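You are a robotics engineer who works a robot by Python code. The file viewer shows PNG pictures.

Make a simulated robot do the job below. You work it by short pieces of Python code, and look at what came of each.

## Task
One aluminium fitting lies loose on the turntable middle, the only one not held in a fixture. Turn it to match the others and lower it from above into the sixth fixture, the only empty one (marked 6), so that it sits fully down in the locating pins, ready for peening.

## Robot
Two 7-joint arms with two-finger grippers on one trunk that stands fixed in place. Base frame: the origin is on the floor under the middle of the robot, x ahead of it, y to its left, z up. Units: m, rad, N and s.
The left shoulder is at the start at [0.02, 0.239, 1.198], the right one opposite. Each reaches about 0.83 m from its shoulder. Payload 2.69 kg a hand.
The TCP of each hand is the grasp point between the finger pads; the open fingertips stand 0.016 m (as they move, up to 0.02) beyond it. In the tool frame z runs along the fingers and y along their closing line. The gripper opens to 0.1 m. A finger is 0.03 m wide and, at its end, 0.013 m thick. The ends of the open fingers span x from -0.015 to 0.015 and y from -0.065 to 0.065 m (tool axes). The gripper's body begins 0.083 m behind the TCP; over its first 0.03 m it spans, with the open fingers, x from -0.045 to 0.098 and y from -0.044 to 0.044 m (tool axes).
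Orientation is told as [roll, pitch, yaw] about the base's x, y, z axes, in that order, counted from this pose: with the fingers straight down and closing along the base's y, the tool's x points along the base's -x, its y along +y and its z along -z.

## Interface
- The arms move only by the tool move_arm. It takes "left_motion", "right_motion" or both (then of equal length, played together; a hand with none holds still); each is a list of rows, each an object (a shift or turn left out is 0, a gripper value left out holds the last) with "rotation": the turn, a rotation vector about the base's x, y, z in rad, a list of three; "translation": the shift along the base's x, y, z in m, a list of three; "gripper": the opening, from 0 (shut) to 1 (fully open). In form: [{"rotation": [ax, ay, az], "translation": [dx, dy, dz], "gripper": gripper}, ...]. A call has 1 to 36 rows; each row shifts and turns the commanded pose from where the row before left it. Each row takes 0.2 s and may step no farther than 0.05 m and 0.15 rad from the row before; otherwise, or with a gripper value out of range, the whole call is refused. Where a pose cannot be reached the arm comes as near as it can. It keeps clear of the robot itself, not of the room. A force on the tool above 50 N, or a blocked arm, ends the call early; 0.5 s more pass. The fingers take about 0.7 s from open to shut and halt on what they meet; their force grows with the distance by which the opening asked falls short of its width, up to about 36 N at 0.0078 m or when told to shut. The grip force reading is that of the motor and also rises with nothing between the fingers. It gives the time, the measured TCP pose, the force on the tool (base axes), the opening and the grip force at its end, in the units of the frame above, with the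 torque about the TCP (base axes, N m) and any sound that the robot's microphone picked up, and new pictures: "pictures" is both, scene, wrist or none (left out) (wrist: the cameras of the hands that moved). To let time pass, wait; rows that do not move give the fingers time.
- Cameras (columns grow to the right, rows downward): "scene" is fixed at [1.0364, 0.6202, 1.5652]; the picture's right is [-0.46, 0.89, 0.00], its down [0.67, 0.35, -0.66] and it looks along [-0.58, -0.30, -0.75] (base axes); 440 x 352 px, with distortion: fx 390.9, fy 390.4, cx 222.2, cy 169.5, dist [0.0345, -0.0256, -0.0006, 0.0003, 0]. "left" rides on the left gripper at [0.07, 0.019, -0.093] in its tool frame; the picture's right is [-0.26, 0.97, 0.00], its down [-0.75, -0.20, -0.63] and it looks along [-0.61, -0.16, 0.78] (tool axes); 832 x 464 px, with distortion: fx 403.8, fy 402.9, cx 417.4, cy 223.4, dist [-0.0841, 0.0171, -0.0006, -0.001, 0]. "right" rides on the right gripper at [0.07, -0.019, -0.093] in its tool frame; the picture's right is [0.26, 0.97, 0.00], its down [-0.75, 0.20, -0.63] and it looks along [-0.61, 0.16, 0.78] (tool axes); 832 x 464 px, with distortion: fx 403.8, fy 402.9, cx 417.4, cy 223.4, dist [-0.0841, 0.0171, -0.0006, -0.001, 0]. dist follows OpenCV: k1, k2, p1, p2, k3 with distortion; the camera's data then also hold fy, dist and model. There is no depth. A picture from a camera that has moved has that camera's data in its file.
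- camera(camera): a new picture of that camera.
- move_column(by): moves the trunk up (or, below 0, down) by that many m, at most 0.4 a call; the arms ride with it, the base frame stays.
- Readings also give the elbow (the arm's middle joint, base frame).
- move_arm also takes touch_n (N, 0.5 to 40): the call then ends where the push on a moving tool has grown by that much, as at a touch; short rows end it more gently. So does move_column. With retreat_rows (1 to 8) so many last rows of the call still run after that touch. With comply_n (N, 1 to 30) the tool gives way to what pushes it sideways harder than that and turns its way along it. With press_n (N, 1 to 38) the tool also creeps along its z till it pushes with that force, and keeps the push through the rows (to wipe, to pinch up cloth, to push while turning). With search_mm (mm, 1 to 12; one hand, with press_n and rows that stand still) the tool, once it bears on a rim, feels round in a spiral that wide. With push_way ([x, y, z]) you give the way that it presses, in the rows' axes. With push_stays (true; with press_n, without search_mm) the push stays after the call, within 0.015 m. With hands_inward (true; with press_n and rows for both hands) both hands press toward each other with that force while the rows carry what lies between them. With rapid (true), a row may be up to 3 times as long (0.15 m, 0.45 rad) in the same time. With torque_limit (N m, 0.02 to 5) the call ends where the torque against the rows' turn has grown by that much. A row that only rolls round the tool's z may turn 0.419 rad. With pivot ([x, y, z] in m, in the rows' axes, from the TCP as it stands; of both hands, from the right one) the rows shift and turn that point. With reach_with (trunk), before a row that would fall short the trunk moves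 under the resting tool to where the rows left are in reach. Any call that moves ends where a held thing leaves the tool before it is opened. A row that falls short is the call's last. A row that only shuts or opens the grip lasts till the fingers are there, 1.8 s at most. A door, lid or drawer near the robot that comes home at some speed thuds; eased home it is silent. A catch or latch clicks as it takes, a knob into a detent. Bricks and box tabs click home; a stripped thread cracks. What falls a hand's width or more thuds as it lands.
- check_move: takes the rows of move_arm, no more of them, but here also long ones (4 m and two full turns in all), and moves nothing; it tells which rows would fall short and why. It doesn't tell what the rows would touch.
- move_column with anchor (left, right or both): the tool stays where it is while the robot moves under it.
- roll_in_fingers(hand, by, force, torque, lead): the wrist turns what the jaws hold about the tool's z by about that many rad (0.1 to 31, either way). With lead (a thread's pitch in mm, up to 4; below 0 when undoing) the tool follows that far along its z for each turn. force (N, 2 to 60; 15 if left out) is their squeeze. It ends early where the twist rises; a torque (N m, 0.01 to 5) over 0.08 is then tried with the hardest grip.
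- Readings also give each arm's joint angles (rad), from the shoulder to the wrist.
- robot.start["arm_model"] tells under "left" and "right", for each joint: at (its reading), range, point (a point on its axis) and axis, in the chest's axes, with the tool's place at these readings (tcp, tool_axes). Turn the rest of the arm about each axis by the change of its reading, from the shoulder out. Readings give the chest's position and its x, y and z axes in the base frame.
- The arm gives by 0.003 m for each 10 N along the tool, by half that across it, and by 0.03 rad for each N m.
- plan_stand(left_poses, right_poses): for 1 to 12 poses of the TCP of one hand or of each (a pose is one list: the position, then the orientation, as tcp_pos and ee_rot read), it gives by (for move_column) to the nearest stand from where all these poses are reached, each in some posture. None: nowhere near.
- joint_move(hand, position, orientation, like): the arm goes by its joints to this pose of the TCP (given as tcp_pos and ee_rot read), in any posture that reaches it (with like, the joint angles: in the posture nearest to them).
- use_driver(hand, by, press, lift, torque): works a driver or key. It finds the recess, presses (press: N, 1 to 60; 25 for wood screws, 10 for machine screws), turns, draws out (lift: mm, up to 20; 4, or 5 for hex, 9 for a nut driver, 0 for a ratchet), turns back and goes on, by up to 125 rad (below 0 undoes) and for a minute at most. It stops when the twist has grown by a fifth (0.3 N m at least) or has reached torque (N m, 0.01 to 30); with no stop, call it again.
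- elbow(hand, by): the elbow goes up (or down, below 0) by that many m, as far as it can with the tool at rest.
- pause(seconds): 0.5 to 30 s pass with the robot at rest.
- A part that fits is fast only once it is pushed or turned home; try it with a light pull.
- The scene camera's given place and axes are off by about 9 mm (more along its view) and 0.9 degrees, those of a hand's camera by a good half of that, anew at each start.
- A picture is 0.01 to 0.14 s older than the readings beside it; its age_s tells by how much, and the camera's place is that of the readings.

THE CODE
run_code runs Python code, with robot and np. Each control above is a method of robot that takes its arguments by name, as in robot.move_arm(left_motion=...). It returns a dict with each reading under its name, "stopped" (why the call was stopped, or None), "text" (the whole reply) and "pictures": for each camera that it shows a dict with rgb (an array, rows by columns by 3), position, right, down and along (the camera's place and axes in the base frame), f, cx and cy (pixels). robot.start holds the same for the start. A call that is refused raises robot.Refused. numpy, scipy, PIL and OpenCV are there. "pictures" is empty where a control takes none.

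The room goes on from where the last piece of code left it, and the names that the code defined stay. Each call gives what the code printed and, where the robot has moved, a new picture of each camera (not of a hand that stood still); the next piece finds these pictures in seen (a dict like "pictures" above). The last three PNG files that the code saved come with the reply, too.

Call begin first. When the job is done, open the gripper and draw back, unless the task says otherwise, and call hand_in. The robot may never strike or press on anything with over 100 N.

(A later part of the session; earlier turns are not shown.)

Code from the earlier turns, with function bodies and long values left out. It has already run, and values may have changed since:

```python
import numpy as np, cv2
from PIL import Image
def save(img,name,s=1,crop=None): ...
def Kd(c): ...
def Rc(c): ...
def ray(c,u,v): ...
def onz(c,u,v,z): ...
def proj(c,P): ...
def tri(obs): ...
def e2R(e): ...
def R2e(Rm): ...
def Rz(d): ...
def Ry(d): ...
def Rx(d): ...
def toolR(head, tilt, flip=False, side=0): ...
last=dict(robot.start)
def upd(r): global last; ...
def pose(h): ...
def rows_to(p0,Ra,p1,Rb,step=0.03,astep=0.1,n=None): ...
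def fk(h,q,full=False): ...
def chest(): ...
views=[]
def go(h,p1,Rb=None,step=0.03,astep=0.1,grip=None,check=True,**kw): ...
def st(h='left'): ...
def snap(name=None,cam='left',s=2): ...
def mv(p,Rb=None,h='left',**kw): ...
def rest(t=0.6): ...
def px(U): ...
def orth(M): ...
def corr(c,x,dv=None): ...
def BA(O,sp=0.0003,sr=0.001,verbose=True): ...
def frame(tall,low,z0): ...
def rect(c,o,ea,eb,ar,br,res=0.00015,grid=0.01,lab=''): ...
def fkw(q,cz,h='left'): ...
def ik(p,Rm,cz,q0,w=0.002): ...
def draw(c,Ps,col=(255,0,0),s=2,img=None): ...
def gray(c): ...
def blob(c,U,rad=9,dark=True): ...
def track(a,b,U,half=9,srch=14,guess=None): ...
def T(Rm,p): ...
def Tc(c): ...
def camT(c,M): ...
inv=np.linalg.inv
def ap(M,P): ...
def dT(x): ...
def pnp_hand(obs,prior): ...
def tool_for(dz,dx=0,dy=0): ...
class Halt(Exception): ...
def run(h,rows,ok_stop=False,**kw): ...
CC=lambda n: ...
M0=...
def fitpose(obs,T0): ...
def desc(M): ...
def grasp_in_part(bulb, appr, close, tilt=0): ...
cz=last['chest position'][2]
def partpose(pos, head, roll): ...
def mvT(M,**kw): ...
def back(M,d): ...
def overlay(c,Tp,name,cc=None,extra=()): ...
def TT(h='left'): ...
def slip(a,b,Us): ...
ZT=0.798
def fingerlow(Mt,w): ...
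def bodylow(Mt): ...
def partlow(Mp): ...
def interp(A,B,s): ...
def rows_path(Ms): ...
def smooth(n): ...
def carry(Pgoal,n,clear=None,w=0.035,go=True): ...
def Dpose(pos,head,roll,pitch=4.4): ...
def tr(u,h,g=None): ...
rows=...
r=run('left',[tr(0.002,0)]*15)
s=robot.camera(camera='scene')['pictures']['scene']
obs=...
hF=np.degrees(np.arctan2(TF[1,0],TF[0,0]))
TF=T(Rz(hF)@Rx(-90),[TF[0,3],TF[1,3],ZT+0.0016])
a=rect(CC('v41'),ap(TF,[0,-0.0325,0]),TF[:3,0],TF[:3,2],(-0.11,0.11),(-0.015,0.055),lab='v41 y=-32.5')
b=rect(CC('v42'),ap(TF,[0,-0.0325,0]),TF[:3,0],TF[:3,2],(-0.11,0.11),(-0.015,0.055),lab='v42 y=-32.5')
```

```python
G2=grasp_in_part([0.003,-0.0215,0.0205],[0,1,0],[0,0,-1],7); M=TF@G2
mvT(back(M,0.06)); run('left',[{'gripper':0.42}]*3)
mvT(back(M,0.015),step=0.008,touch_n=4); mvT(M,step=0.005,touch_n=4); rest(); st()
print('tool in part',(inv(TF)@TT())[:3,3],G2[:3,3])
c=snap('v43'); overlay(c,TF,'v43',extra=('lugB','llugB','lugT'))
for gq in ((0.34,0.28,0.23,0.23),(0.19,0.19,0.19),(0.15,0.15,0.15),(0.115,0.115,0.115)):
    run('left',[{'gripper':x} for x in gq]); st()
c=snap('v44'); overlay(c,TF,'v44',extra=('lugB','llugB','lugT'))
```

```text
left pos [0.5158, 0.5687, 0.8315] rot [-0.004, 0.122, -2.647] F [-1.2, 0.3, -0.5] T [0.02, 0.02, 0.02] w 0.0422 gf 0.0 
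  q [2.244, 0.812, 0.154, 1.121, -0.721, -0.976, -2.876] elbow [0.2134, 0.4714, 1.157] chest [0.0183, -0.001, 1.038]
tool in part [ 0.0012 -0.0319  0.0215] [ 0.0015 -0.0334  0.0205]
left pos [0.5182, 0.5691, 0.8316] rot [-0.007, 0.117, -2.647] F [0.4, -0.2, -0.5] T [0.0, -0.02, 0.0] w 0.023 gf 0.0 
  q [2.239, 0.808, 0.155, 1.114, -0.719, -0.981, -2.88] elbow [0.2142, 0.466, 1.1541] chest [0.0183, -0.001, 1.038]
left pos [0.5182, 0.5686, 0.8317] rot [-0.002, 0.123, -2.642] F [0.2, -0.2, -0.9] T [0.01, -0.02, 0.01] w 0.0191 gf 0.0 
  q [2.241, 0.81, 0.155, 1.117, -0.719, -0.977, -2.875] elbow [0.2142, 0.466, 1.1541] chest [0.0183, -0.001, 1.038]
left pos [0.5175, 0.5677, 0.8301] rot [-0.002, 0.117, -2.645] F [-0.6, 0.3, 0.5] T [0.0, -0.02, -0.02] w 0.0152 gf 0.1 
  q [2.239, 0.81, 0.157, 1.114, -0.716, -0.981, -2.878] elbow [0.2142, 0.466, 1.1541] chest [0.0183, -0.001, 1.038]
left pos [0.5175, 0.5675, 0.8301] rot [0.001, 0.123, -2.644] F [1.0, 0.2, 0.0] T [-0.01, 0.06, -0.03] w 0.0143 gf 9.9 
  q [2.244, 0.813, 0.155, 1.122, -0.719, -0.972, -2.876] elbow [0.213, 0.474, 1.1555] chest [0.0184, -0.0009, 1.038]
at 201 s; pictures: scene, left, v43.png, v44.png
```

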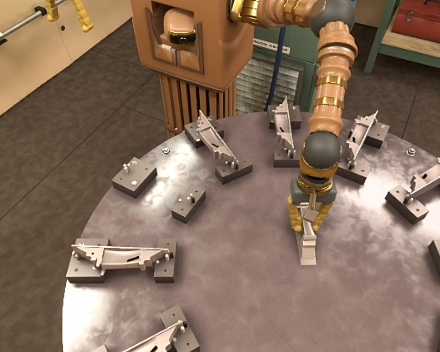

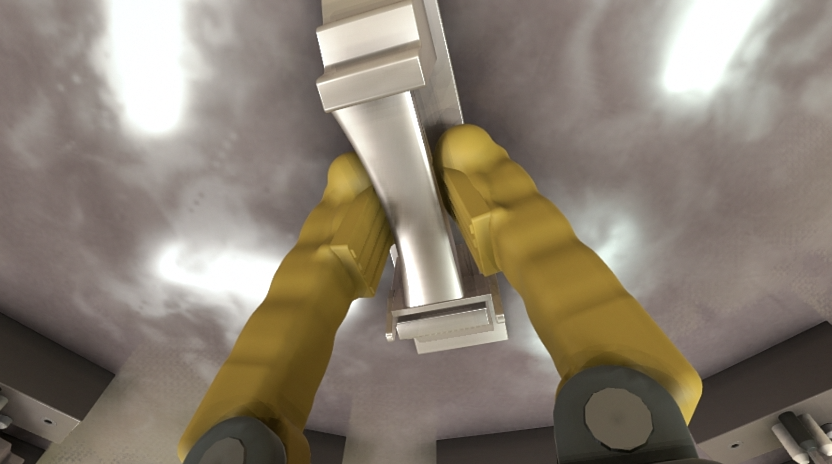

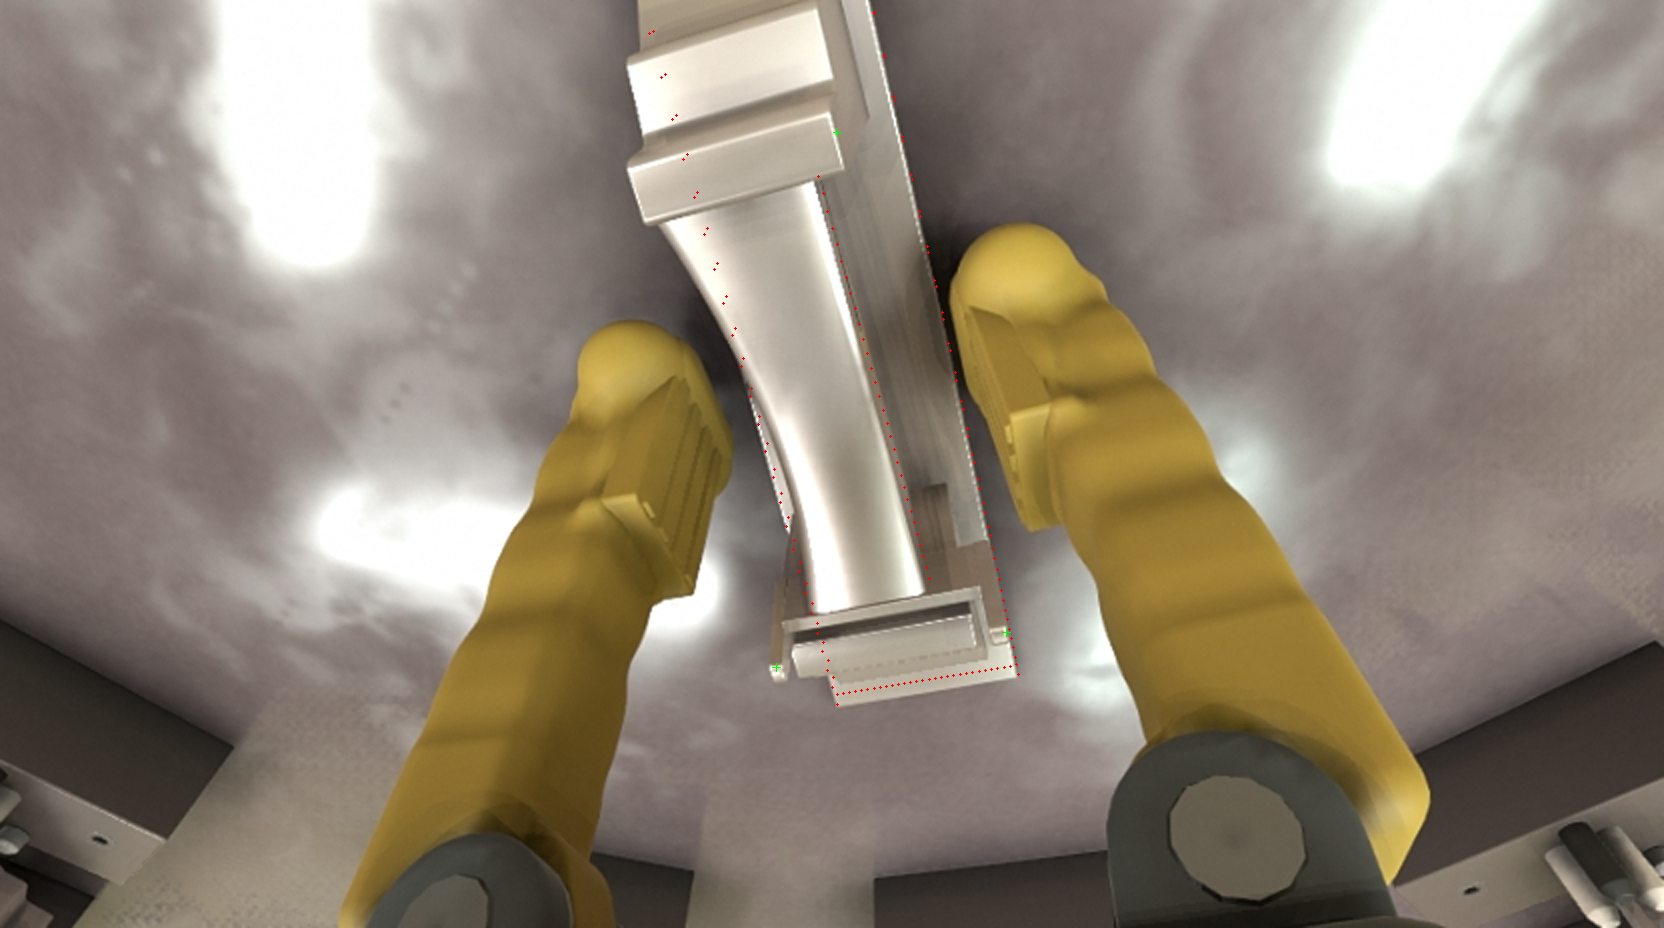

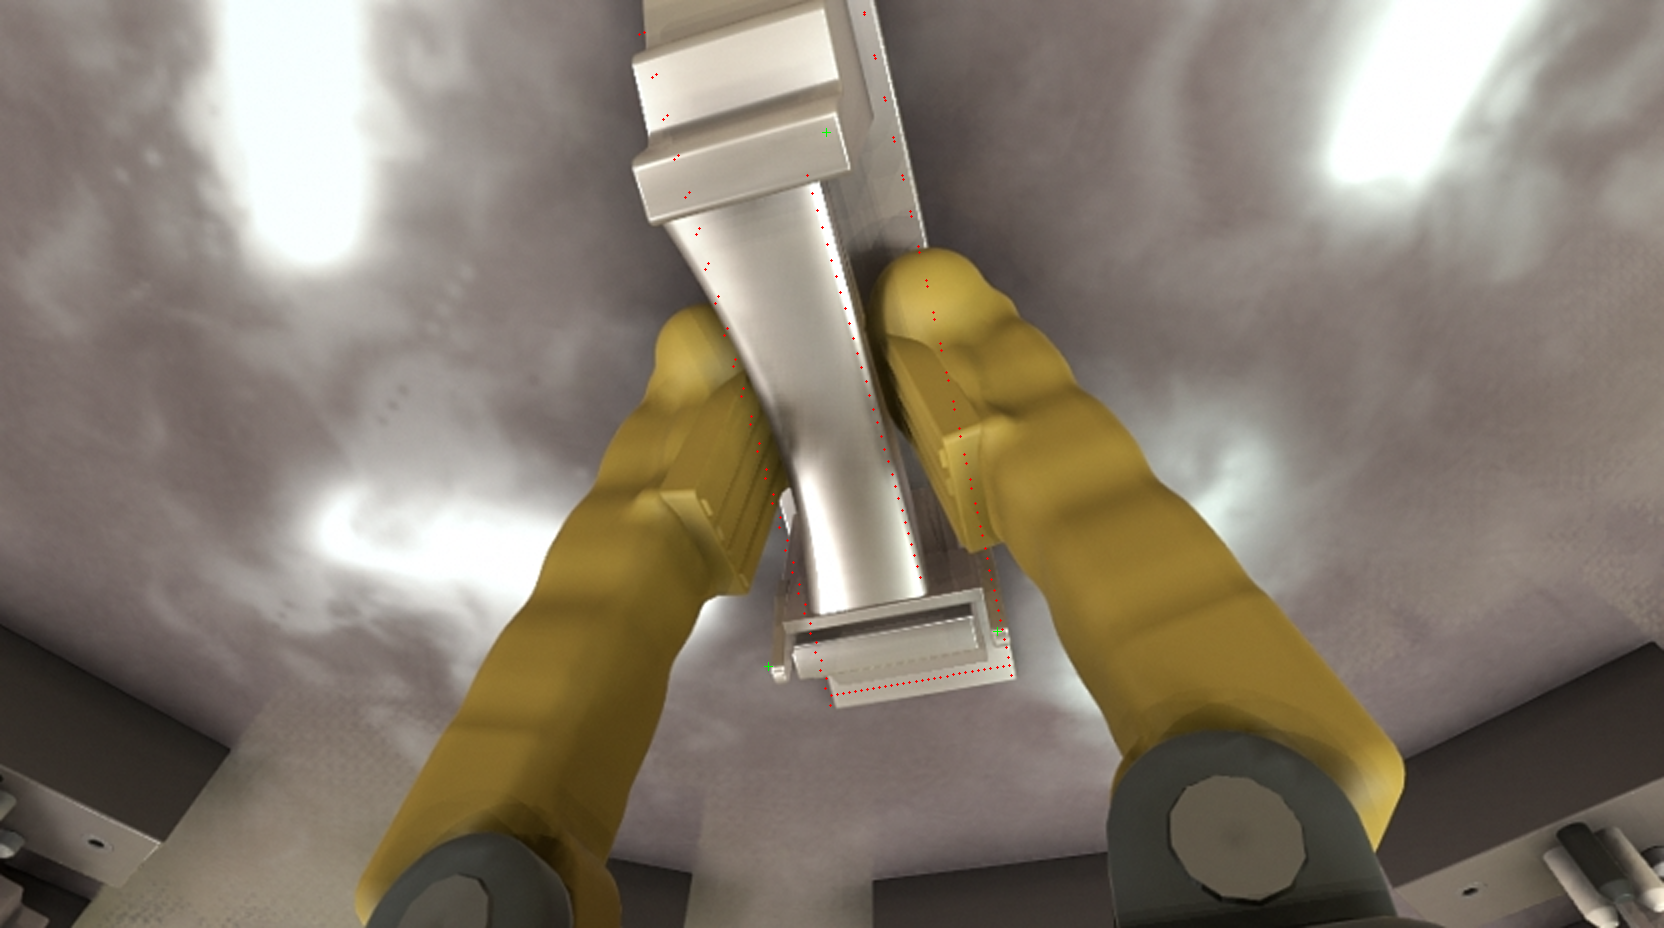

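```python
run('left',[{'gripper':0.08}]*4); rest(); st()
Ghand=inv(G2)@T(np.eye(3),[0,0,0]); print(inv(TT())@TF@G2)
c0=snap('v45'); Uf=[(650,220),(848,168),(780,672),(925,597),(835,115)]
run('left',[{'translation':[0,0,0.002]}]*3); rest(); st(); print(last['left_mean force']); slip(c0,snap('v46'),Uf)
B=T(Rz(hF)@Rx(-55),[0.505,0.565,0.81]); carry(B,18,clear=0.006,w=0.0145); slip(c0,snap('v47'),Uf)
B=T(Rz(hF)@Rx(-26),[0.498,0.578,0.81]); carry(B,16,clear=0.005,w=0.0145,go=False)
```

```text
left pos [0.5177, 0.5673, 0.8301] rot [-0.001, 0.121, -2.645] F [-0.3, 0.5, 0.4] T [-0.08, -0.02, -0.01] w 0.0143 gf 21.2 
  q [2.243, 0.812, 0.157, 1.119, -0.719, -0.976, -2.878] elbow [0.2174, 0.47, 1.1537] chest [0.0183, -0.0009, 1.038]
[[ 1.      0.0023  0.0012 -0.0004]
 [-0.0023  1.      0.0007 -0.0011]
 [-0.0012 -0.0007  1.     -0.003 ]
 [ 0.      0.      0.      1.    ]]
left pos [0.5188, 0.5688, 0.8377] rot [-0.001, 0.121, -2.645] F [0.0, -0.9, -2.9] T [-0.02, -0.02, -0.03] w 0.0143 gf 20.8 
  q [2.253, 0.81, 0.155, 1.112, -0.717, -0.991, -2.882] elbow [0.2154, 0.4712, 1.1586] chest [0.0185, -0.0008, 1.038]
[-0.05, 0.16, -3.27]
slip px [((np.float64(0.0), np.float64(0.0)), 1.0), ((np.float64(0.0), np.float64(0.0)), 1.0), ((np.float64(0.0), np.float64(-0.0)), 0.99), ((np.float64(0.0), np.float64(-0.1)), 1.0), ((np.float64(0.1), np.float64(-0.0)), 1.0)]
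every row is in reach | part low 0.0060 finger low 0.0167 body low 0.076
left pos [0.507, 0.5635, 0.8438] rot [-0.615, 0.098, -2.712] F [-0.3, 0.2, -3.3] T [-0.05, -0.02, 0.01] w 0.0143 gf 21.3 
  q [2.164, 0.435, -0.065, 1.197, -0.951, -1.061, -2.531] elbow [0.2788, 0.3758, 1.1758] chest [0.0178, 0.0004, 1.036]
slip px [((np.float64(-0.2), np.float64(-0.1)), 0.93), ((np.float64(-3.8), np.float64(-7.1)), 0.84), ((np.float64(0.0), np.float64(-0.4)), 0.82), ((np.float64(-1.5), np.float64(-9.3)), 0.68), ((np.float64(-0.8), np.float64(1.2)), 0.91)]
every row is in reach | part low 0.0050 finger low 0.0080 body low 0.027
at 209 s; pictures: scene, left, v45.png, v46.png, v47.png
```

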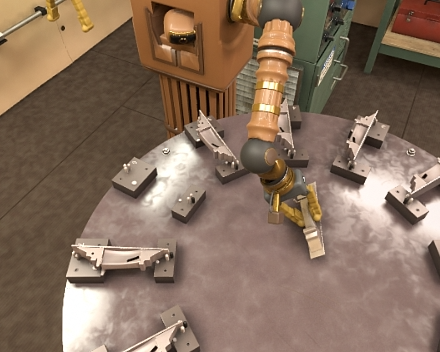

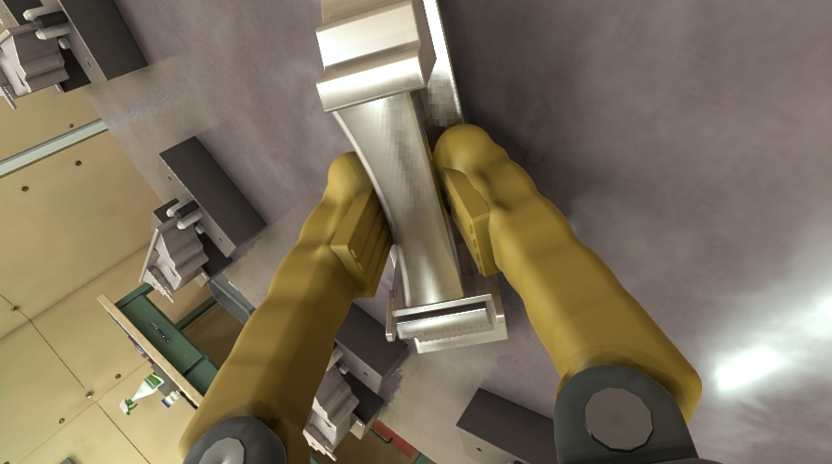

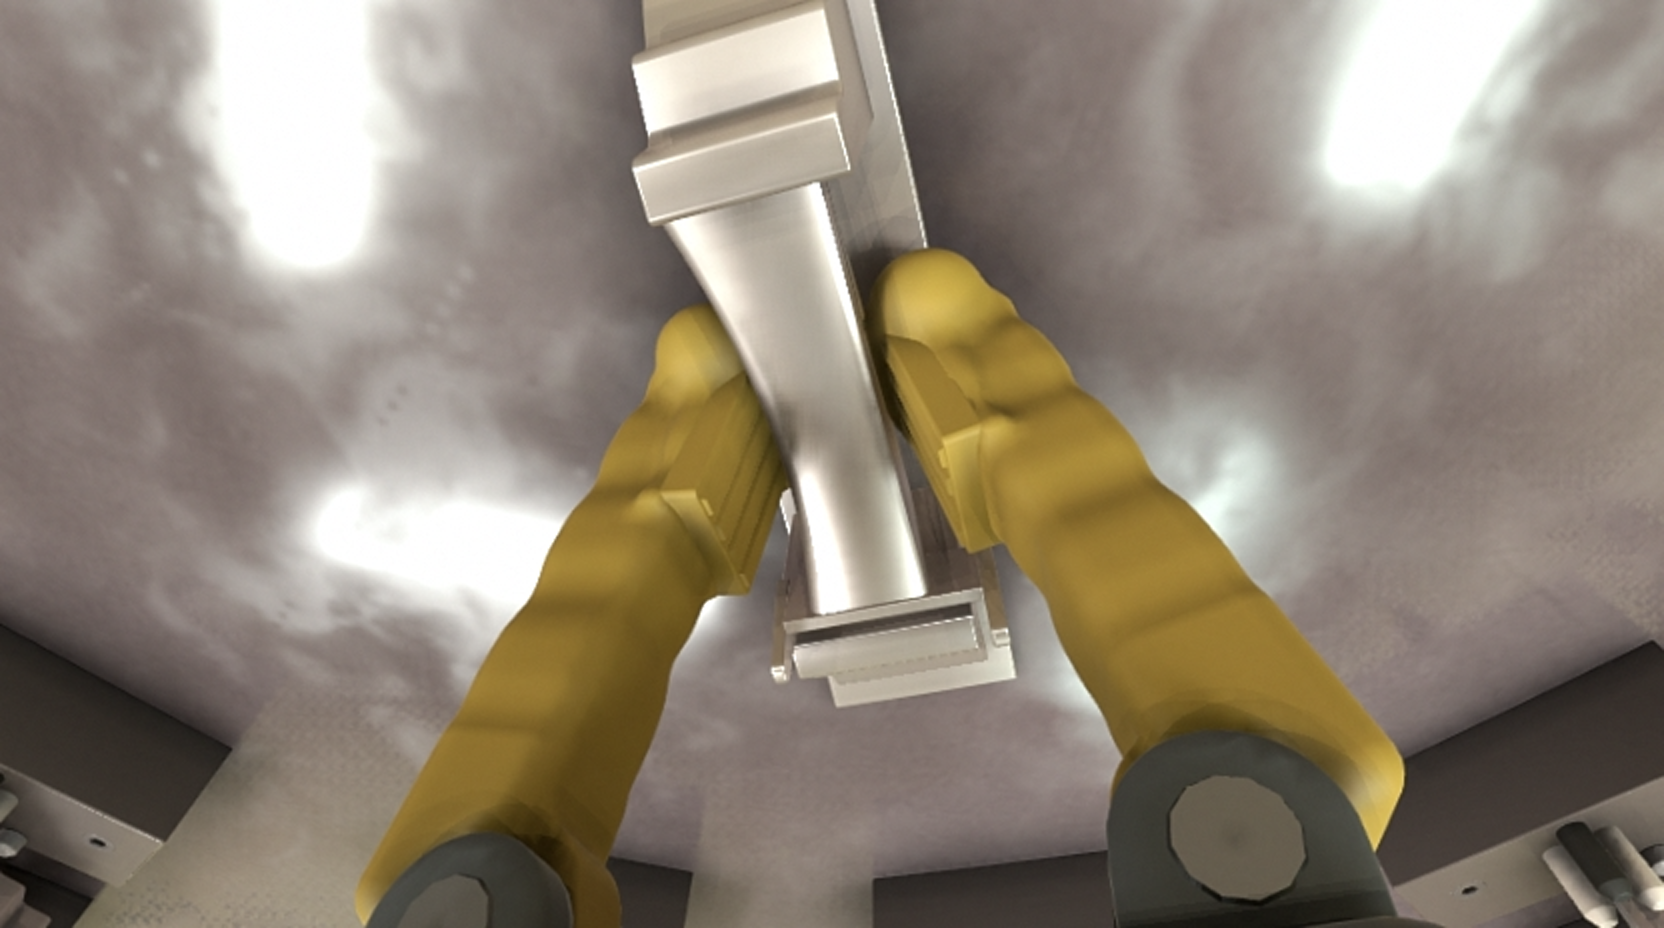

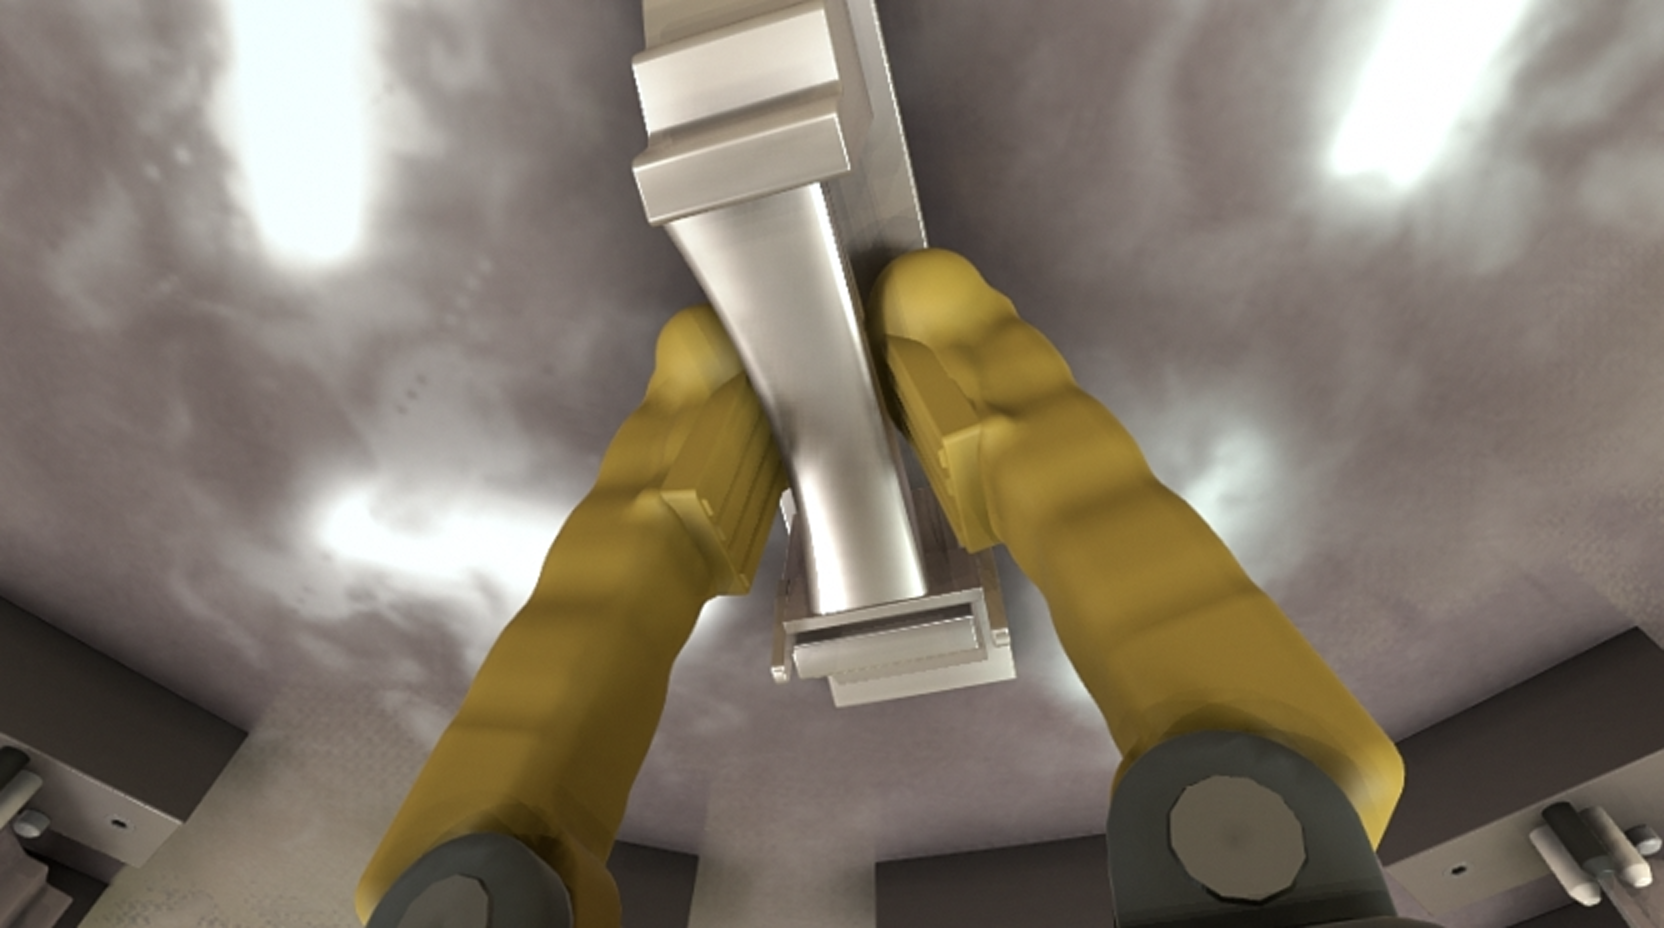

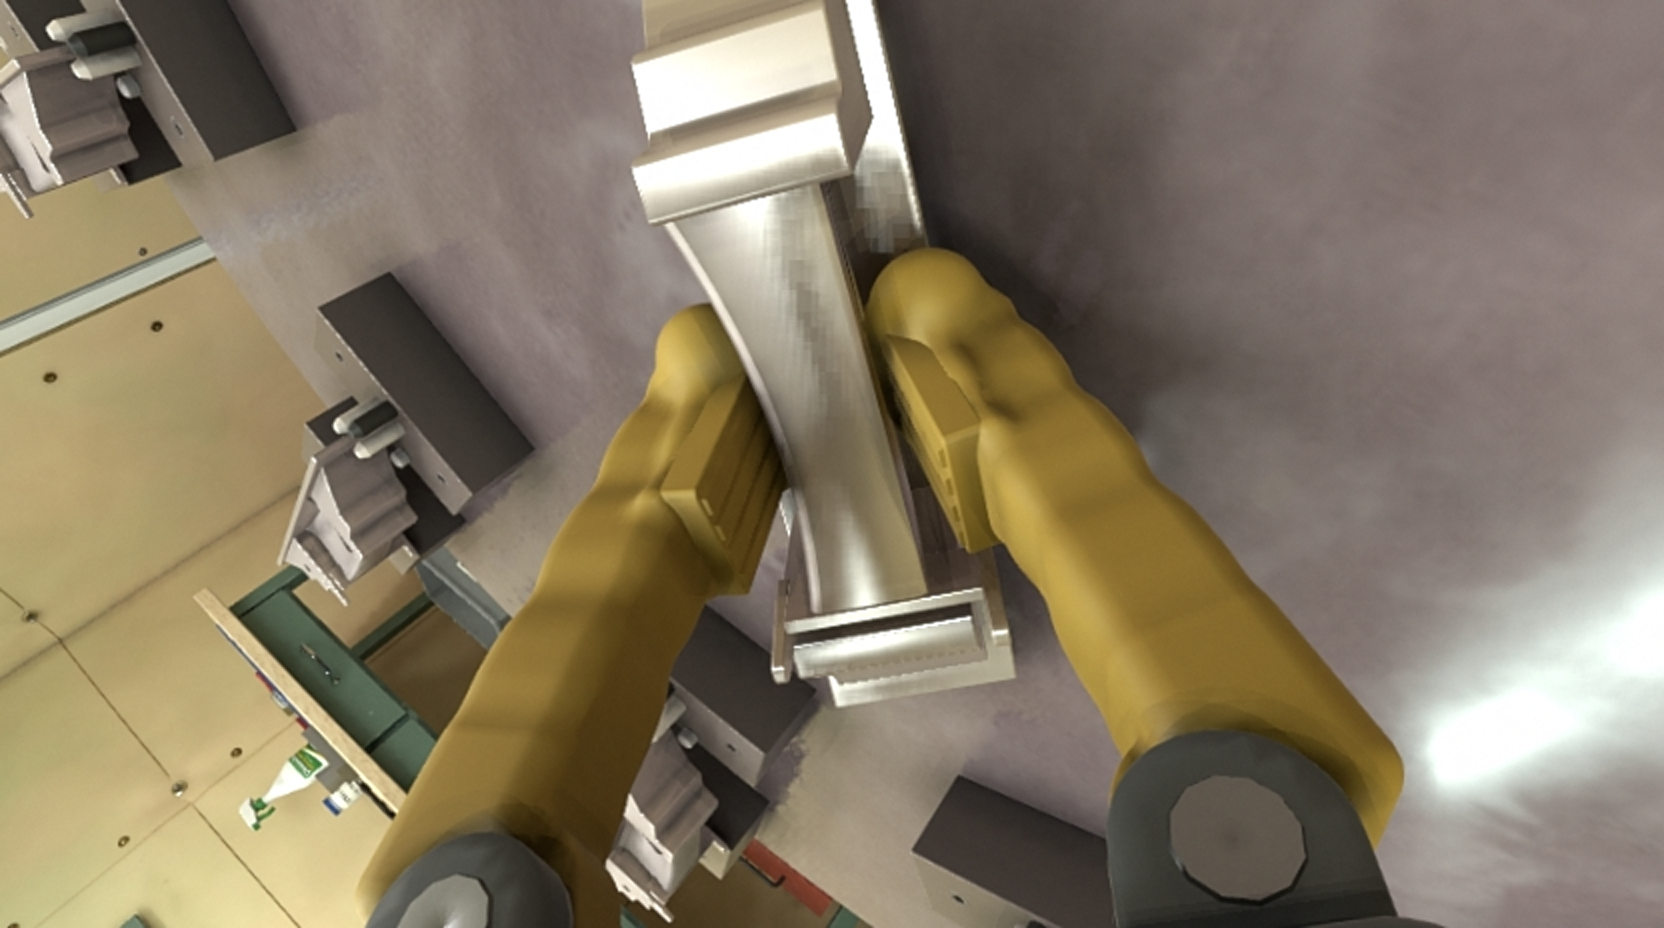

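```python
B=T(Rz(hF)@Rx(-25),[0.498,0.578,0.81]); carry(B,16,clear=0.005,w=0.0145)
r=run('left',[{'translation':[0,0,-0.001]}]*12,ok_stop=True,touch_n=2.5); rest(); st(); print(last['left_mean force'])
print('part low %.4f finger low %.4f'%(partlow(TT()@Ghand),fingerlow(TT(),0.0145)), ap(TT()@Ghand,[M0['BTo'],M0['BLo']]))
snap('v48')
s=robot.camera(camera='scene')['pictures']['scene']; save(s['rgb'],'sc.png',6,(200,130,360,290))
```

```text
every row is in reach | part low 0.0050 finger low 0.0077 body low 0.025
left pos [0.5095, 0.559, 0.8365] rot [-1.137, 0.053, -2.75] F [0.9, 0.7, -3.9] T [-0.04, -0.03, 0.0] w 0.0143 gf 21.5 
  q [1.881, 0.187, -0.202, 1.03, -1.051, -1.29, -2.4] elbow [0.327, 0.304, 1.1058] chest [0.0178, 0.0004, 1.036]
STOPPED stopped in row 9 (left hand): the force on the tool changed by as much as was asked; the commanded pose now lies on the row's line, as far along as the tool got
left pos [0.5101, 0.5581, 0.8307] rot [-1.136, 0.053, -2.751] F [0.6, -0.1, -1.9] T [-0.03, -0.03, 0.05] w 0.0143 gf 21.5 
  q [1.866, 0.188, -0.201, 1.016, -1.047, -1.288, -2.398] elbow [0.3331, 0.3058, 1.1012] chest [0.0178, 0.0003, 1.036]
[0.6, -0.35, -0.8]
part low -0.0008 finger low 0.0020 [[0.415  0.5322 0.7972]
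 [0.5804 0.6229 0.7974]]
at 216 s; pictures: scene, left, v48.png, sc.png
```

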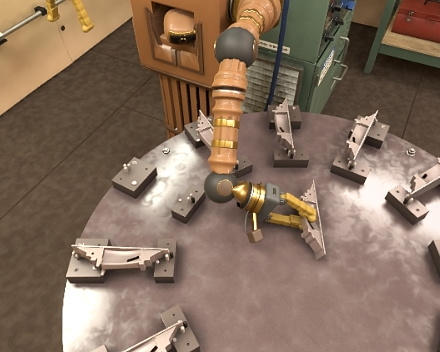

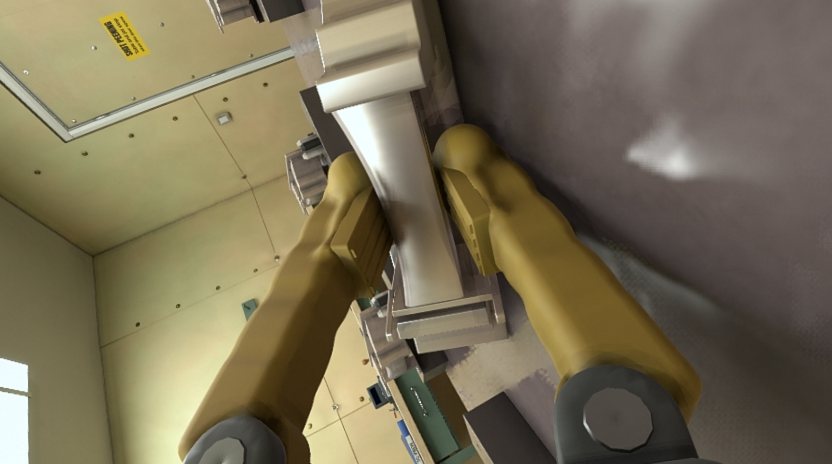

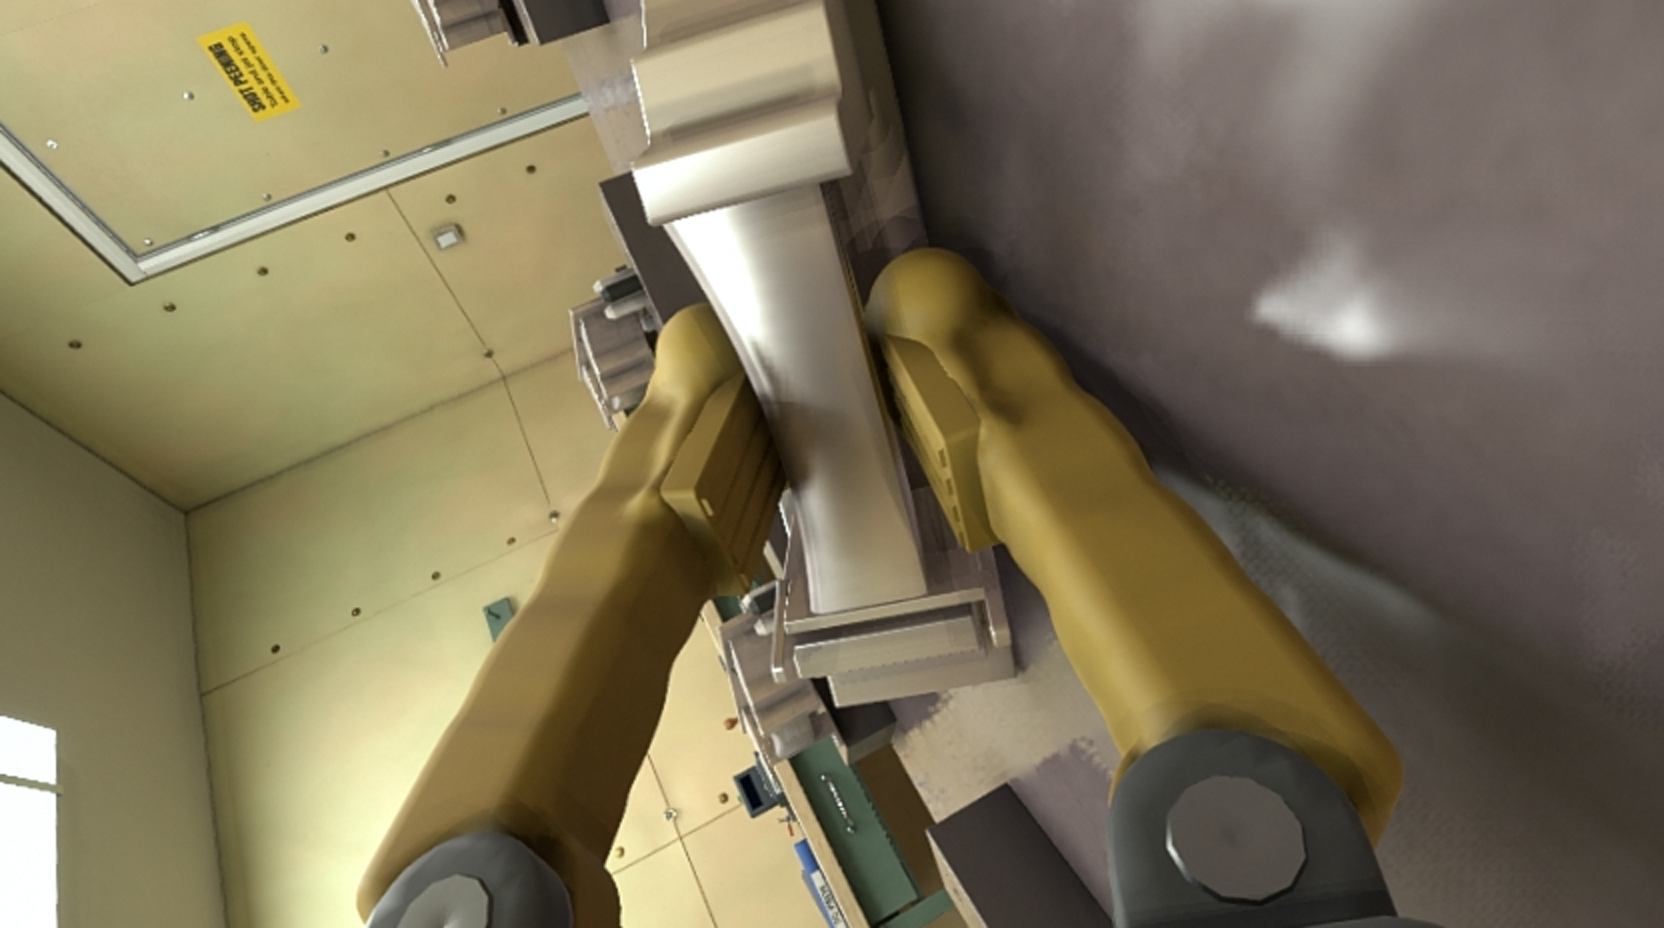

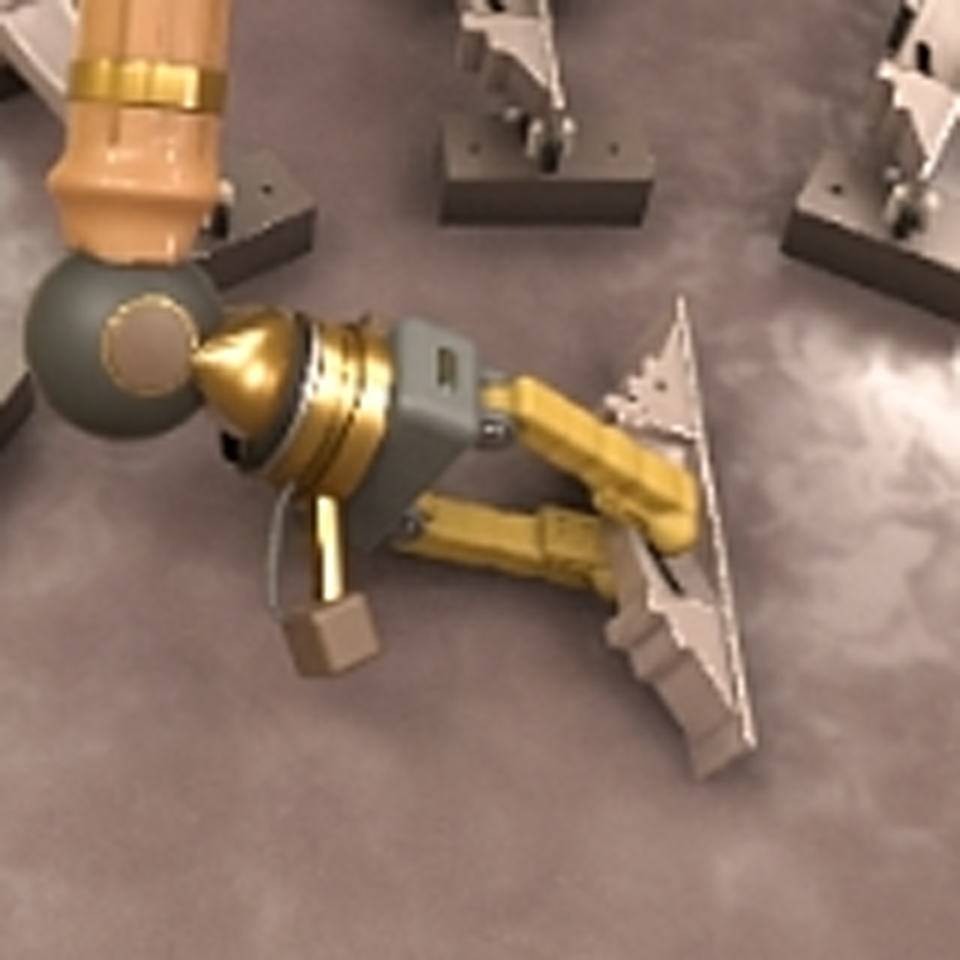

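```python
fd=np.array([np.cos(np.radians(hF-90)),np.sin(np.radians(hF-90)),0])
run('left',[tr(0,0,0.18),tr(0,0),tr(0.001,0.0005),tr(0.001,0.0005),tr(0,0)]); rest(); st(); print(last['left_mean force']); snap('v49')
rows=[]
for gq in (0.22,0.26,0.30):
    rows+=[tr(0.001,0.0016,gq),tr(0.001,0)]
run('left',rows); rest(); st(); print(last['left_mean force'],fingerlow(TT(),0.03)); snap('v50')
r=run('left',[tr(0.002,0)]*14); print([l for l in r['text'].split('\n') if 'sound' in l]); rest(); st(); print(last['left_mean force']); snap('v51')
```

```text
left pos [0.5121, 0.5579, 0.8324] rot [-1.136, 0.051, -2.758] F [-1.0, 0.5, -2.3] T [-0.04, 0.05, -0.01] w 0.018 gf 1.1 
  q [1.869, 0.183, -0.201, 1.025, -1.049, -1.283, -2.398] elbow [0.3318, 0.3051, 1.1033] chest [0.0177, 0.0003, 1.036]
[-0.48, 0.27, -1.88]
left pos [0.5145, 0.5519, 0.8366] rot [-1.141, 0.049, -2.754] F [-1.0, -0.3, -2.9] T [-0.01, 0.01, -0.02] w 0.03 gf 1.1 
  q [1.869, 0.175, -0.197, 1.009, -1.042, -1.306, -2.409] elbow [0.3306, 0.3019, 1.1008] chest [0.0178, 0.0004, 1.036]
[-0.09, 0.12, -2.02] 0.0008821471319313545
[]
left pos [0.5279, 0.528, 0.8362] rot [-1.142, 0.051, -2.753] F [0.9, 0.4, -2.1] T [0.0, 0.03, 0.02] w 0.0297 gf 0.5 
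  q [1.84, 0.136, -0.175, 0.944, -1.012, -1.361, -2.426] elbow [0.336, 0.2888, 1.0925] chest [0.0178, 0.0003, 1.036]
[0.38, 0.19, -1.51]
at 224 s; pictures: scene, left, v49.png, v50.png, v51.png
```

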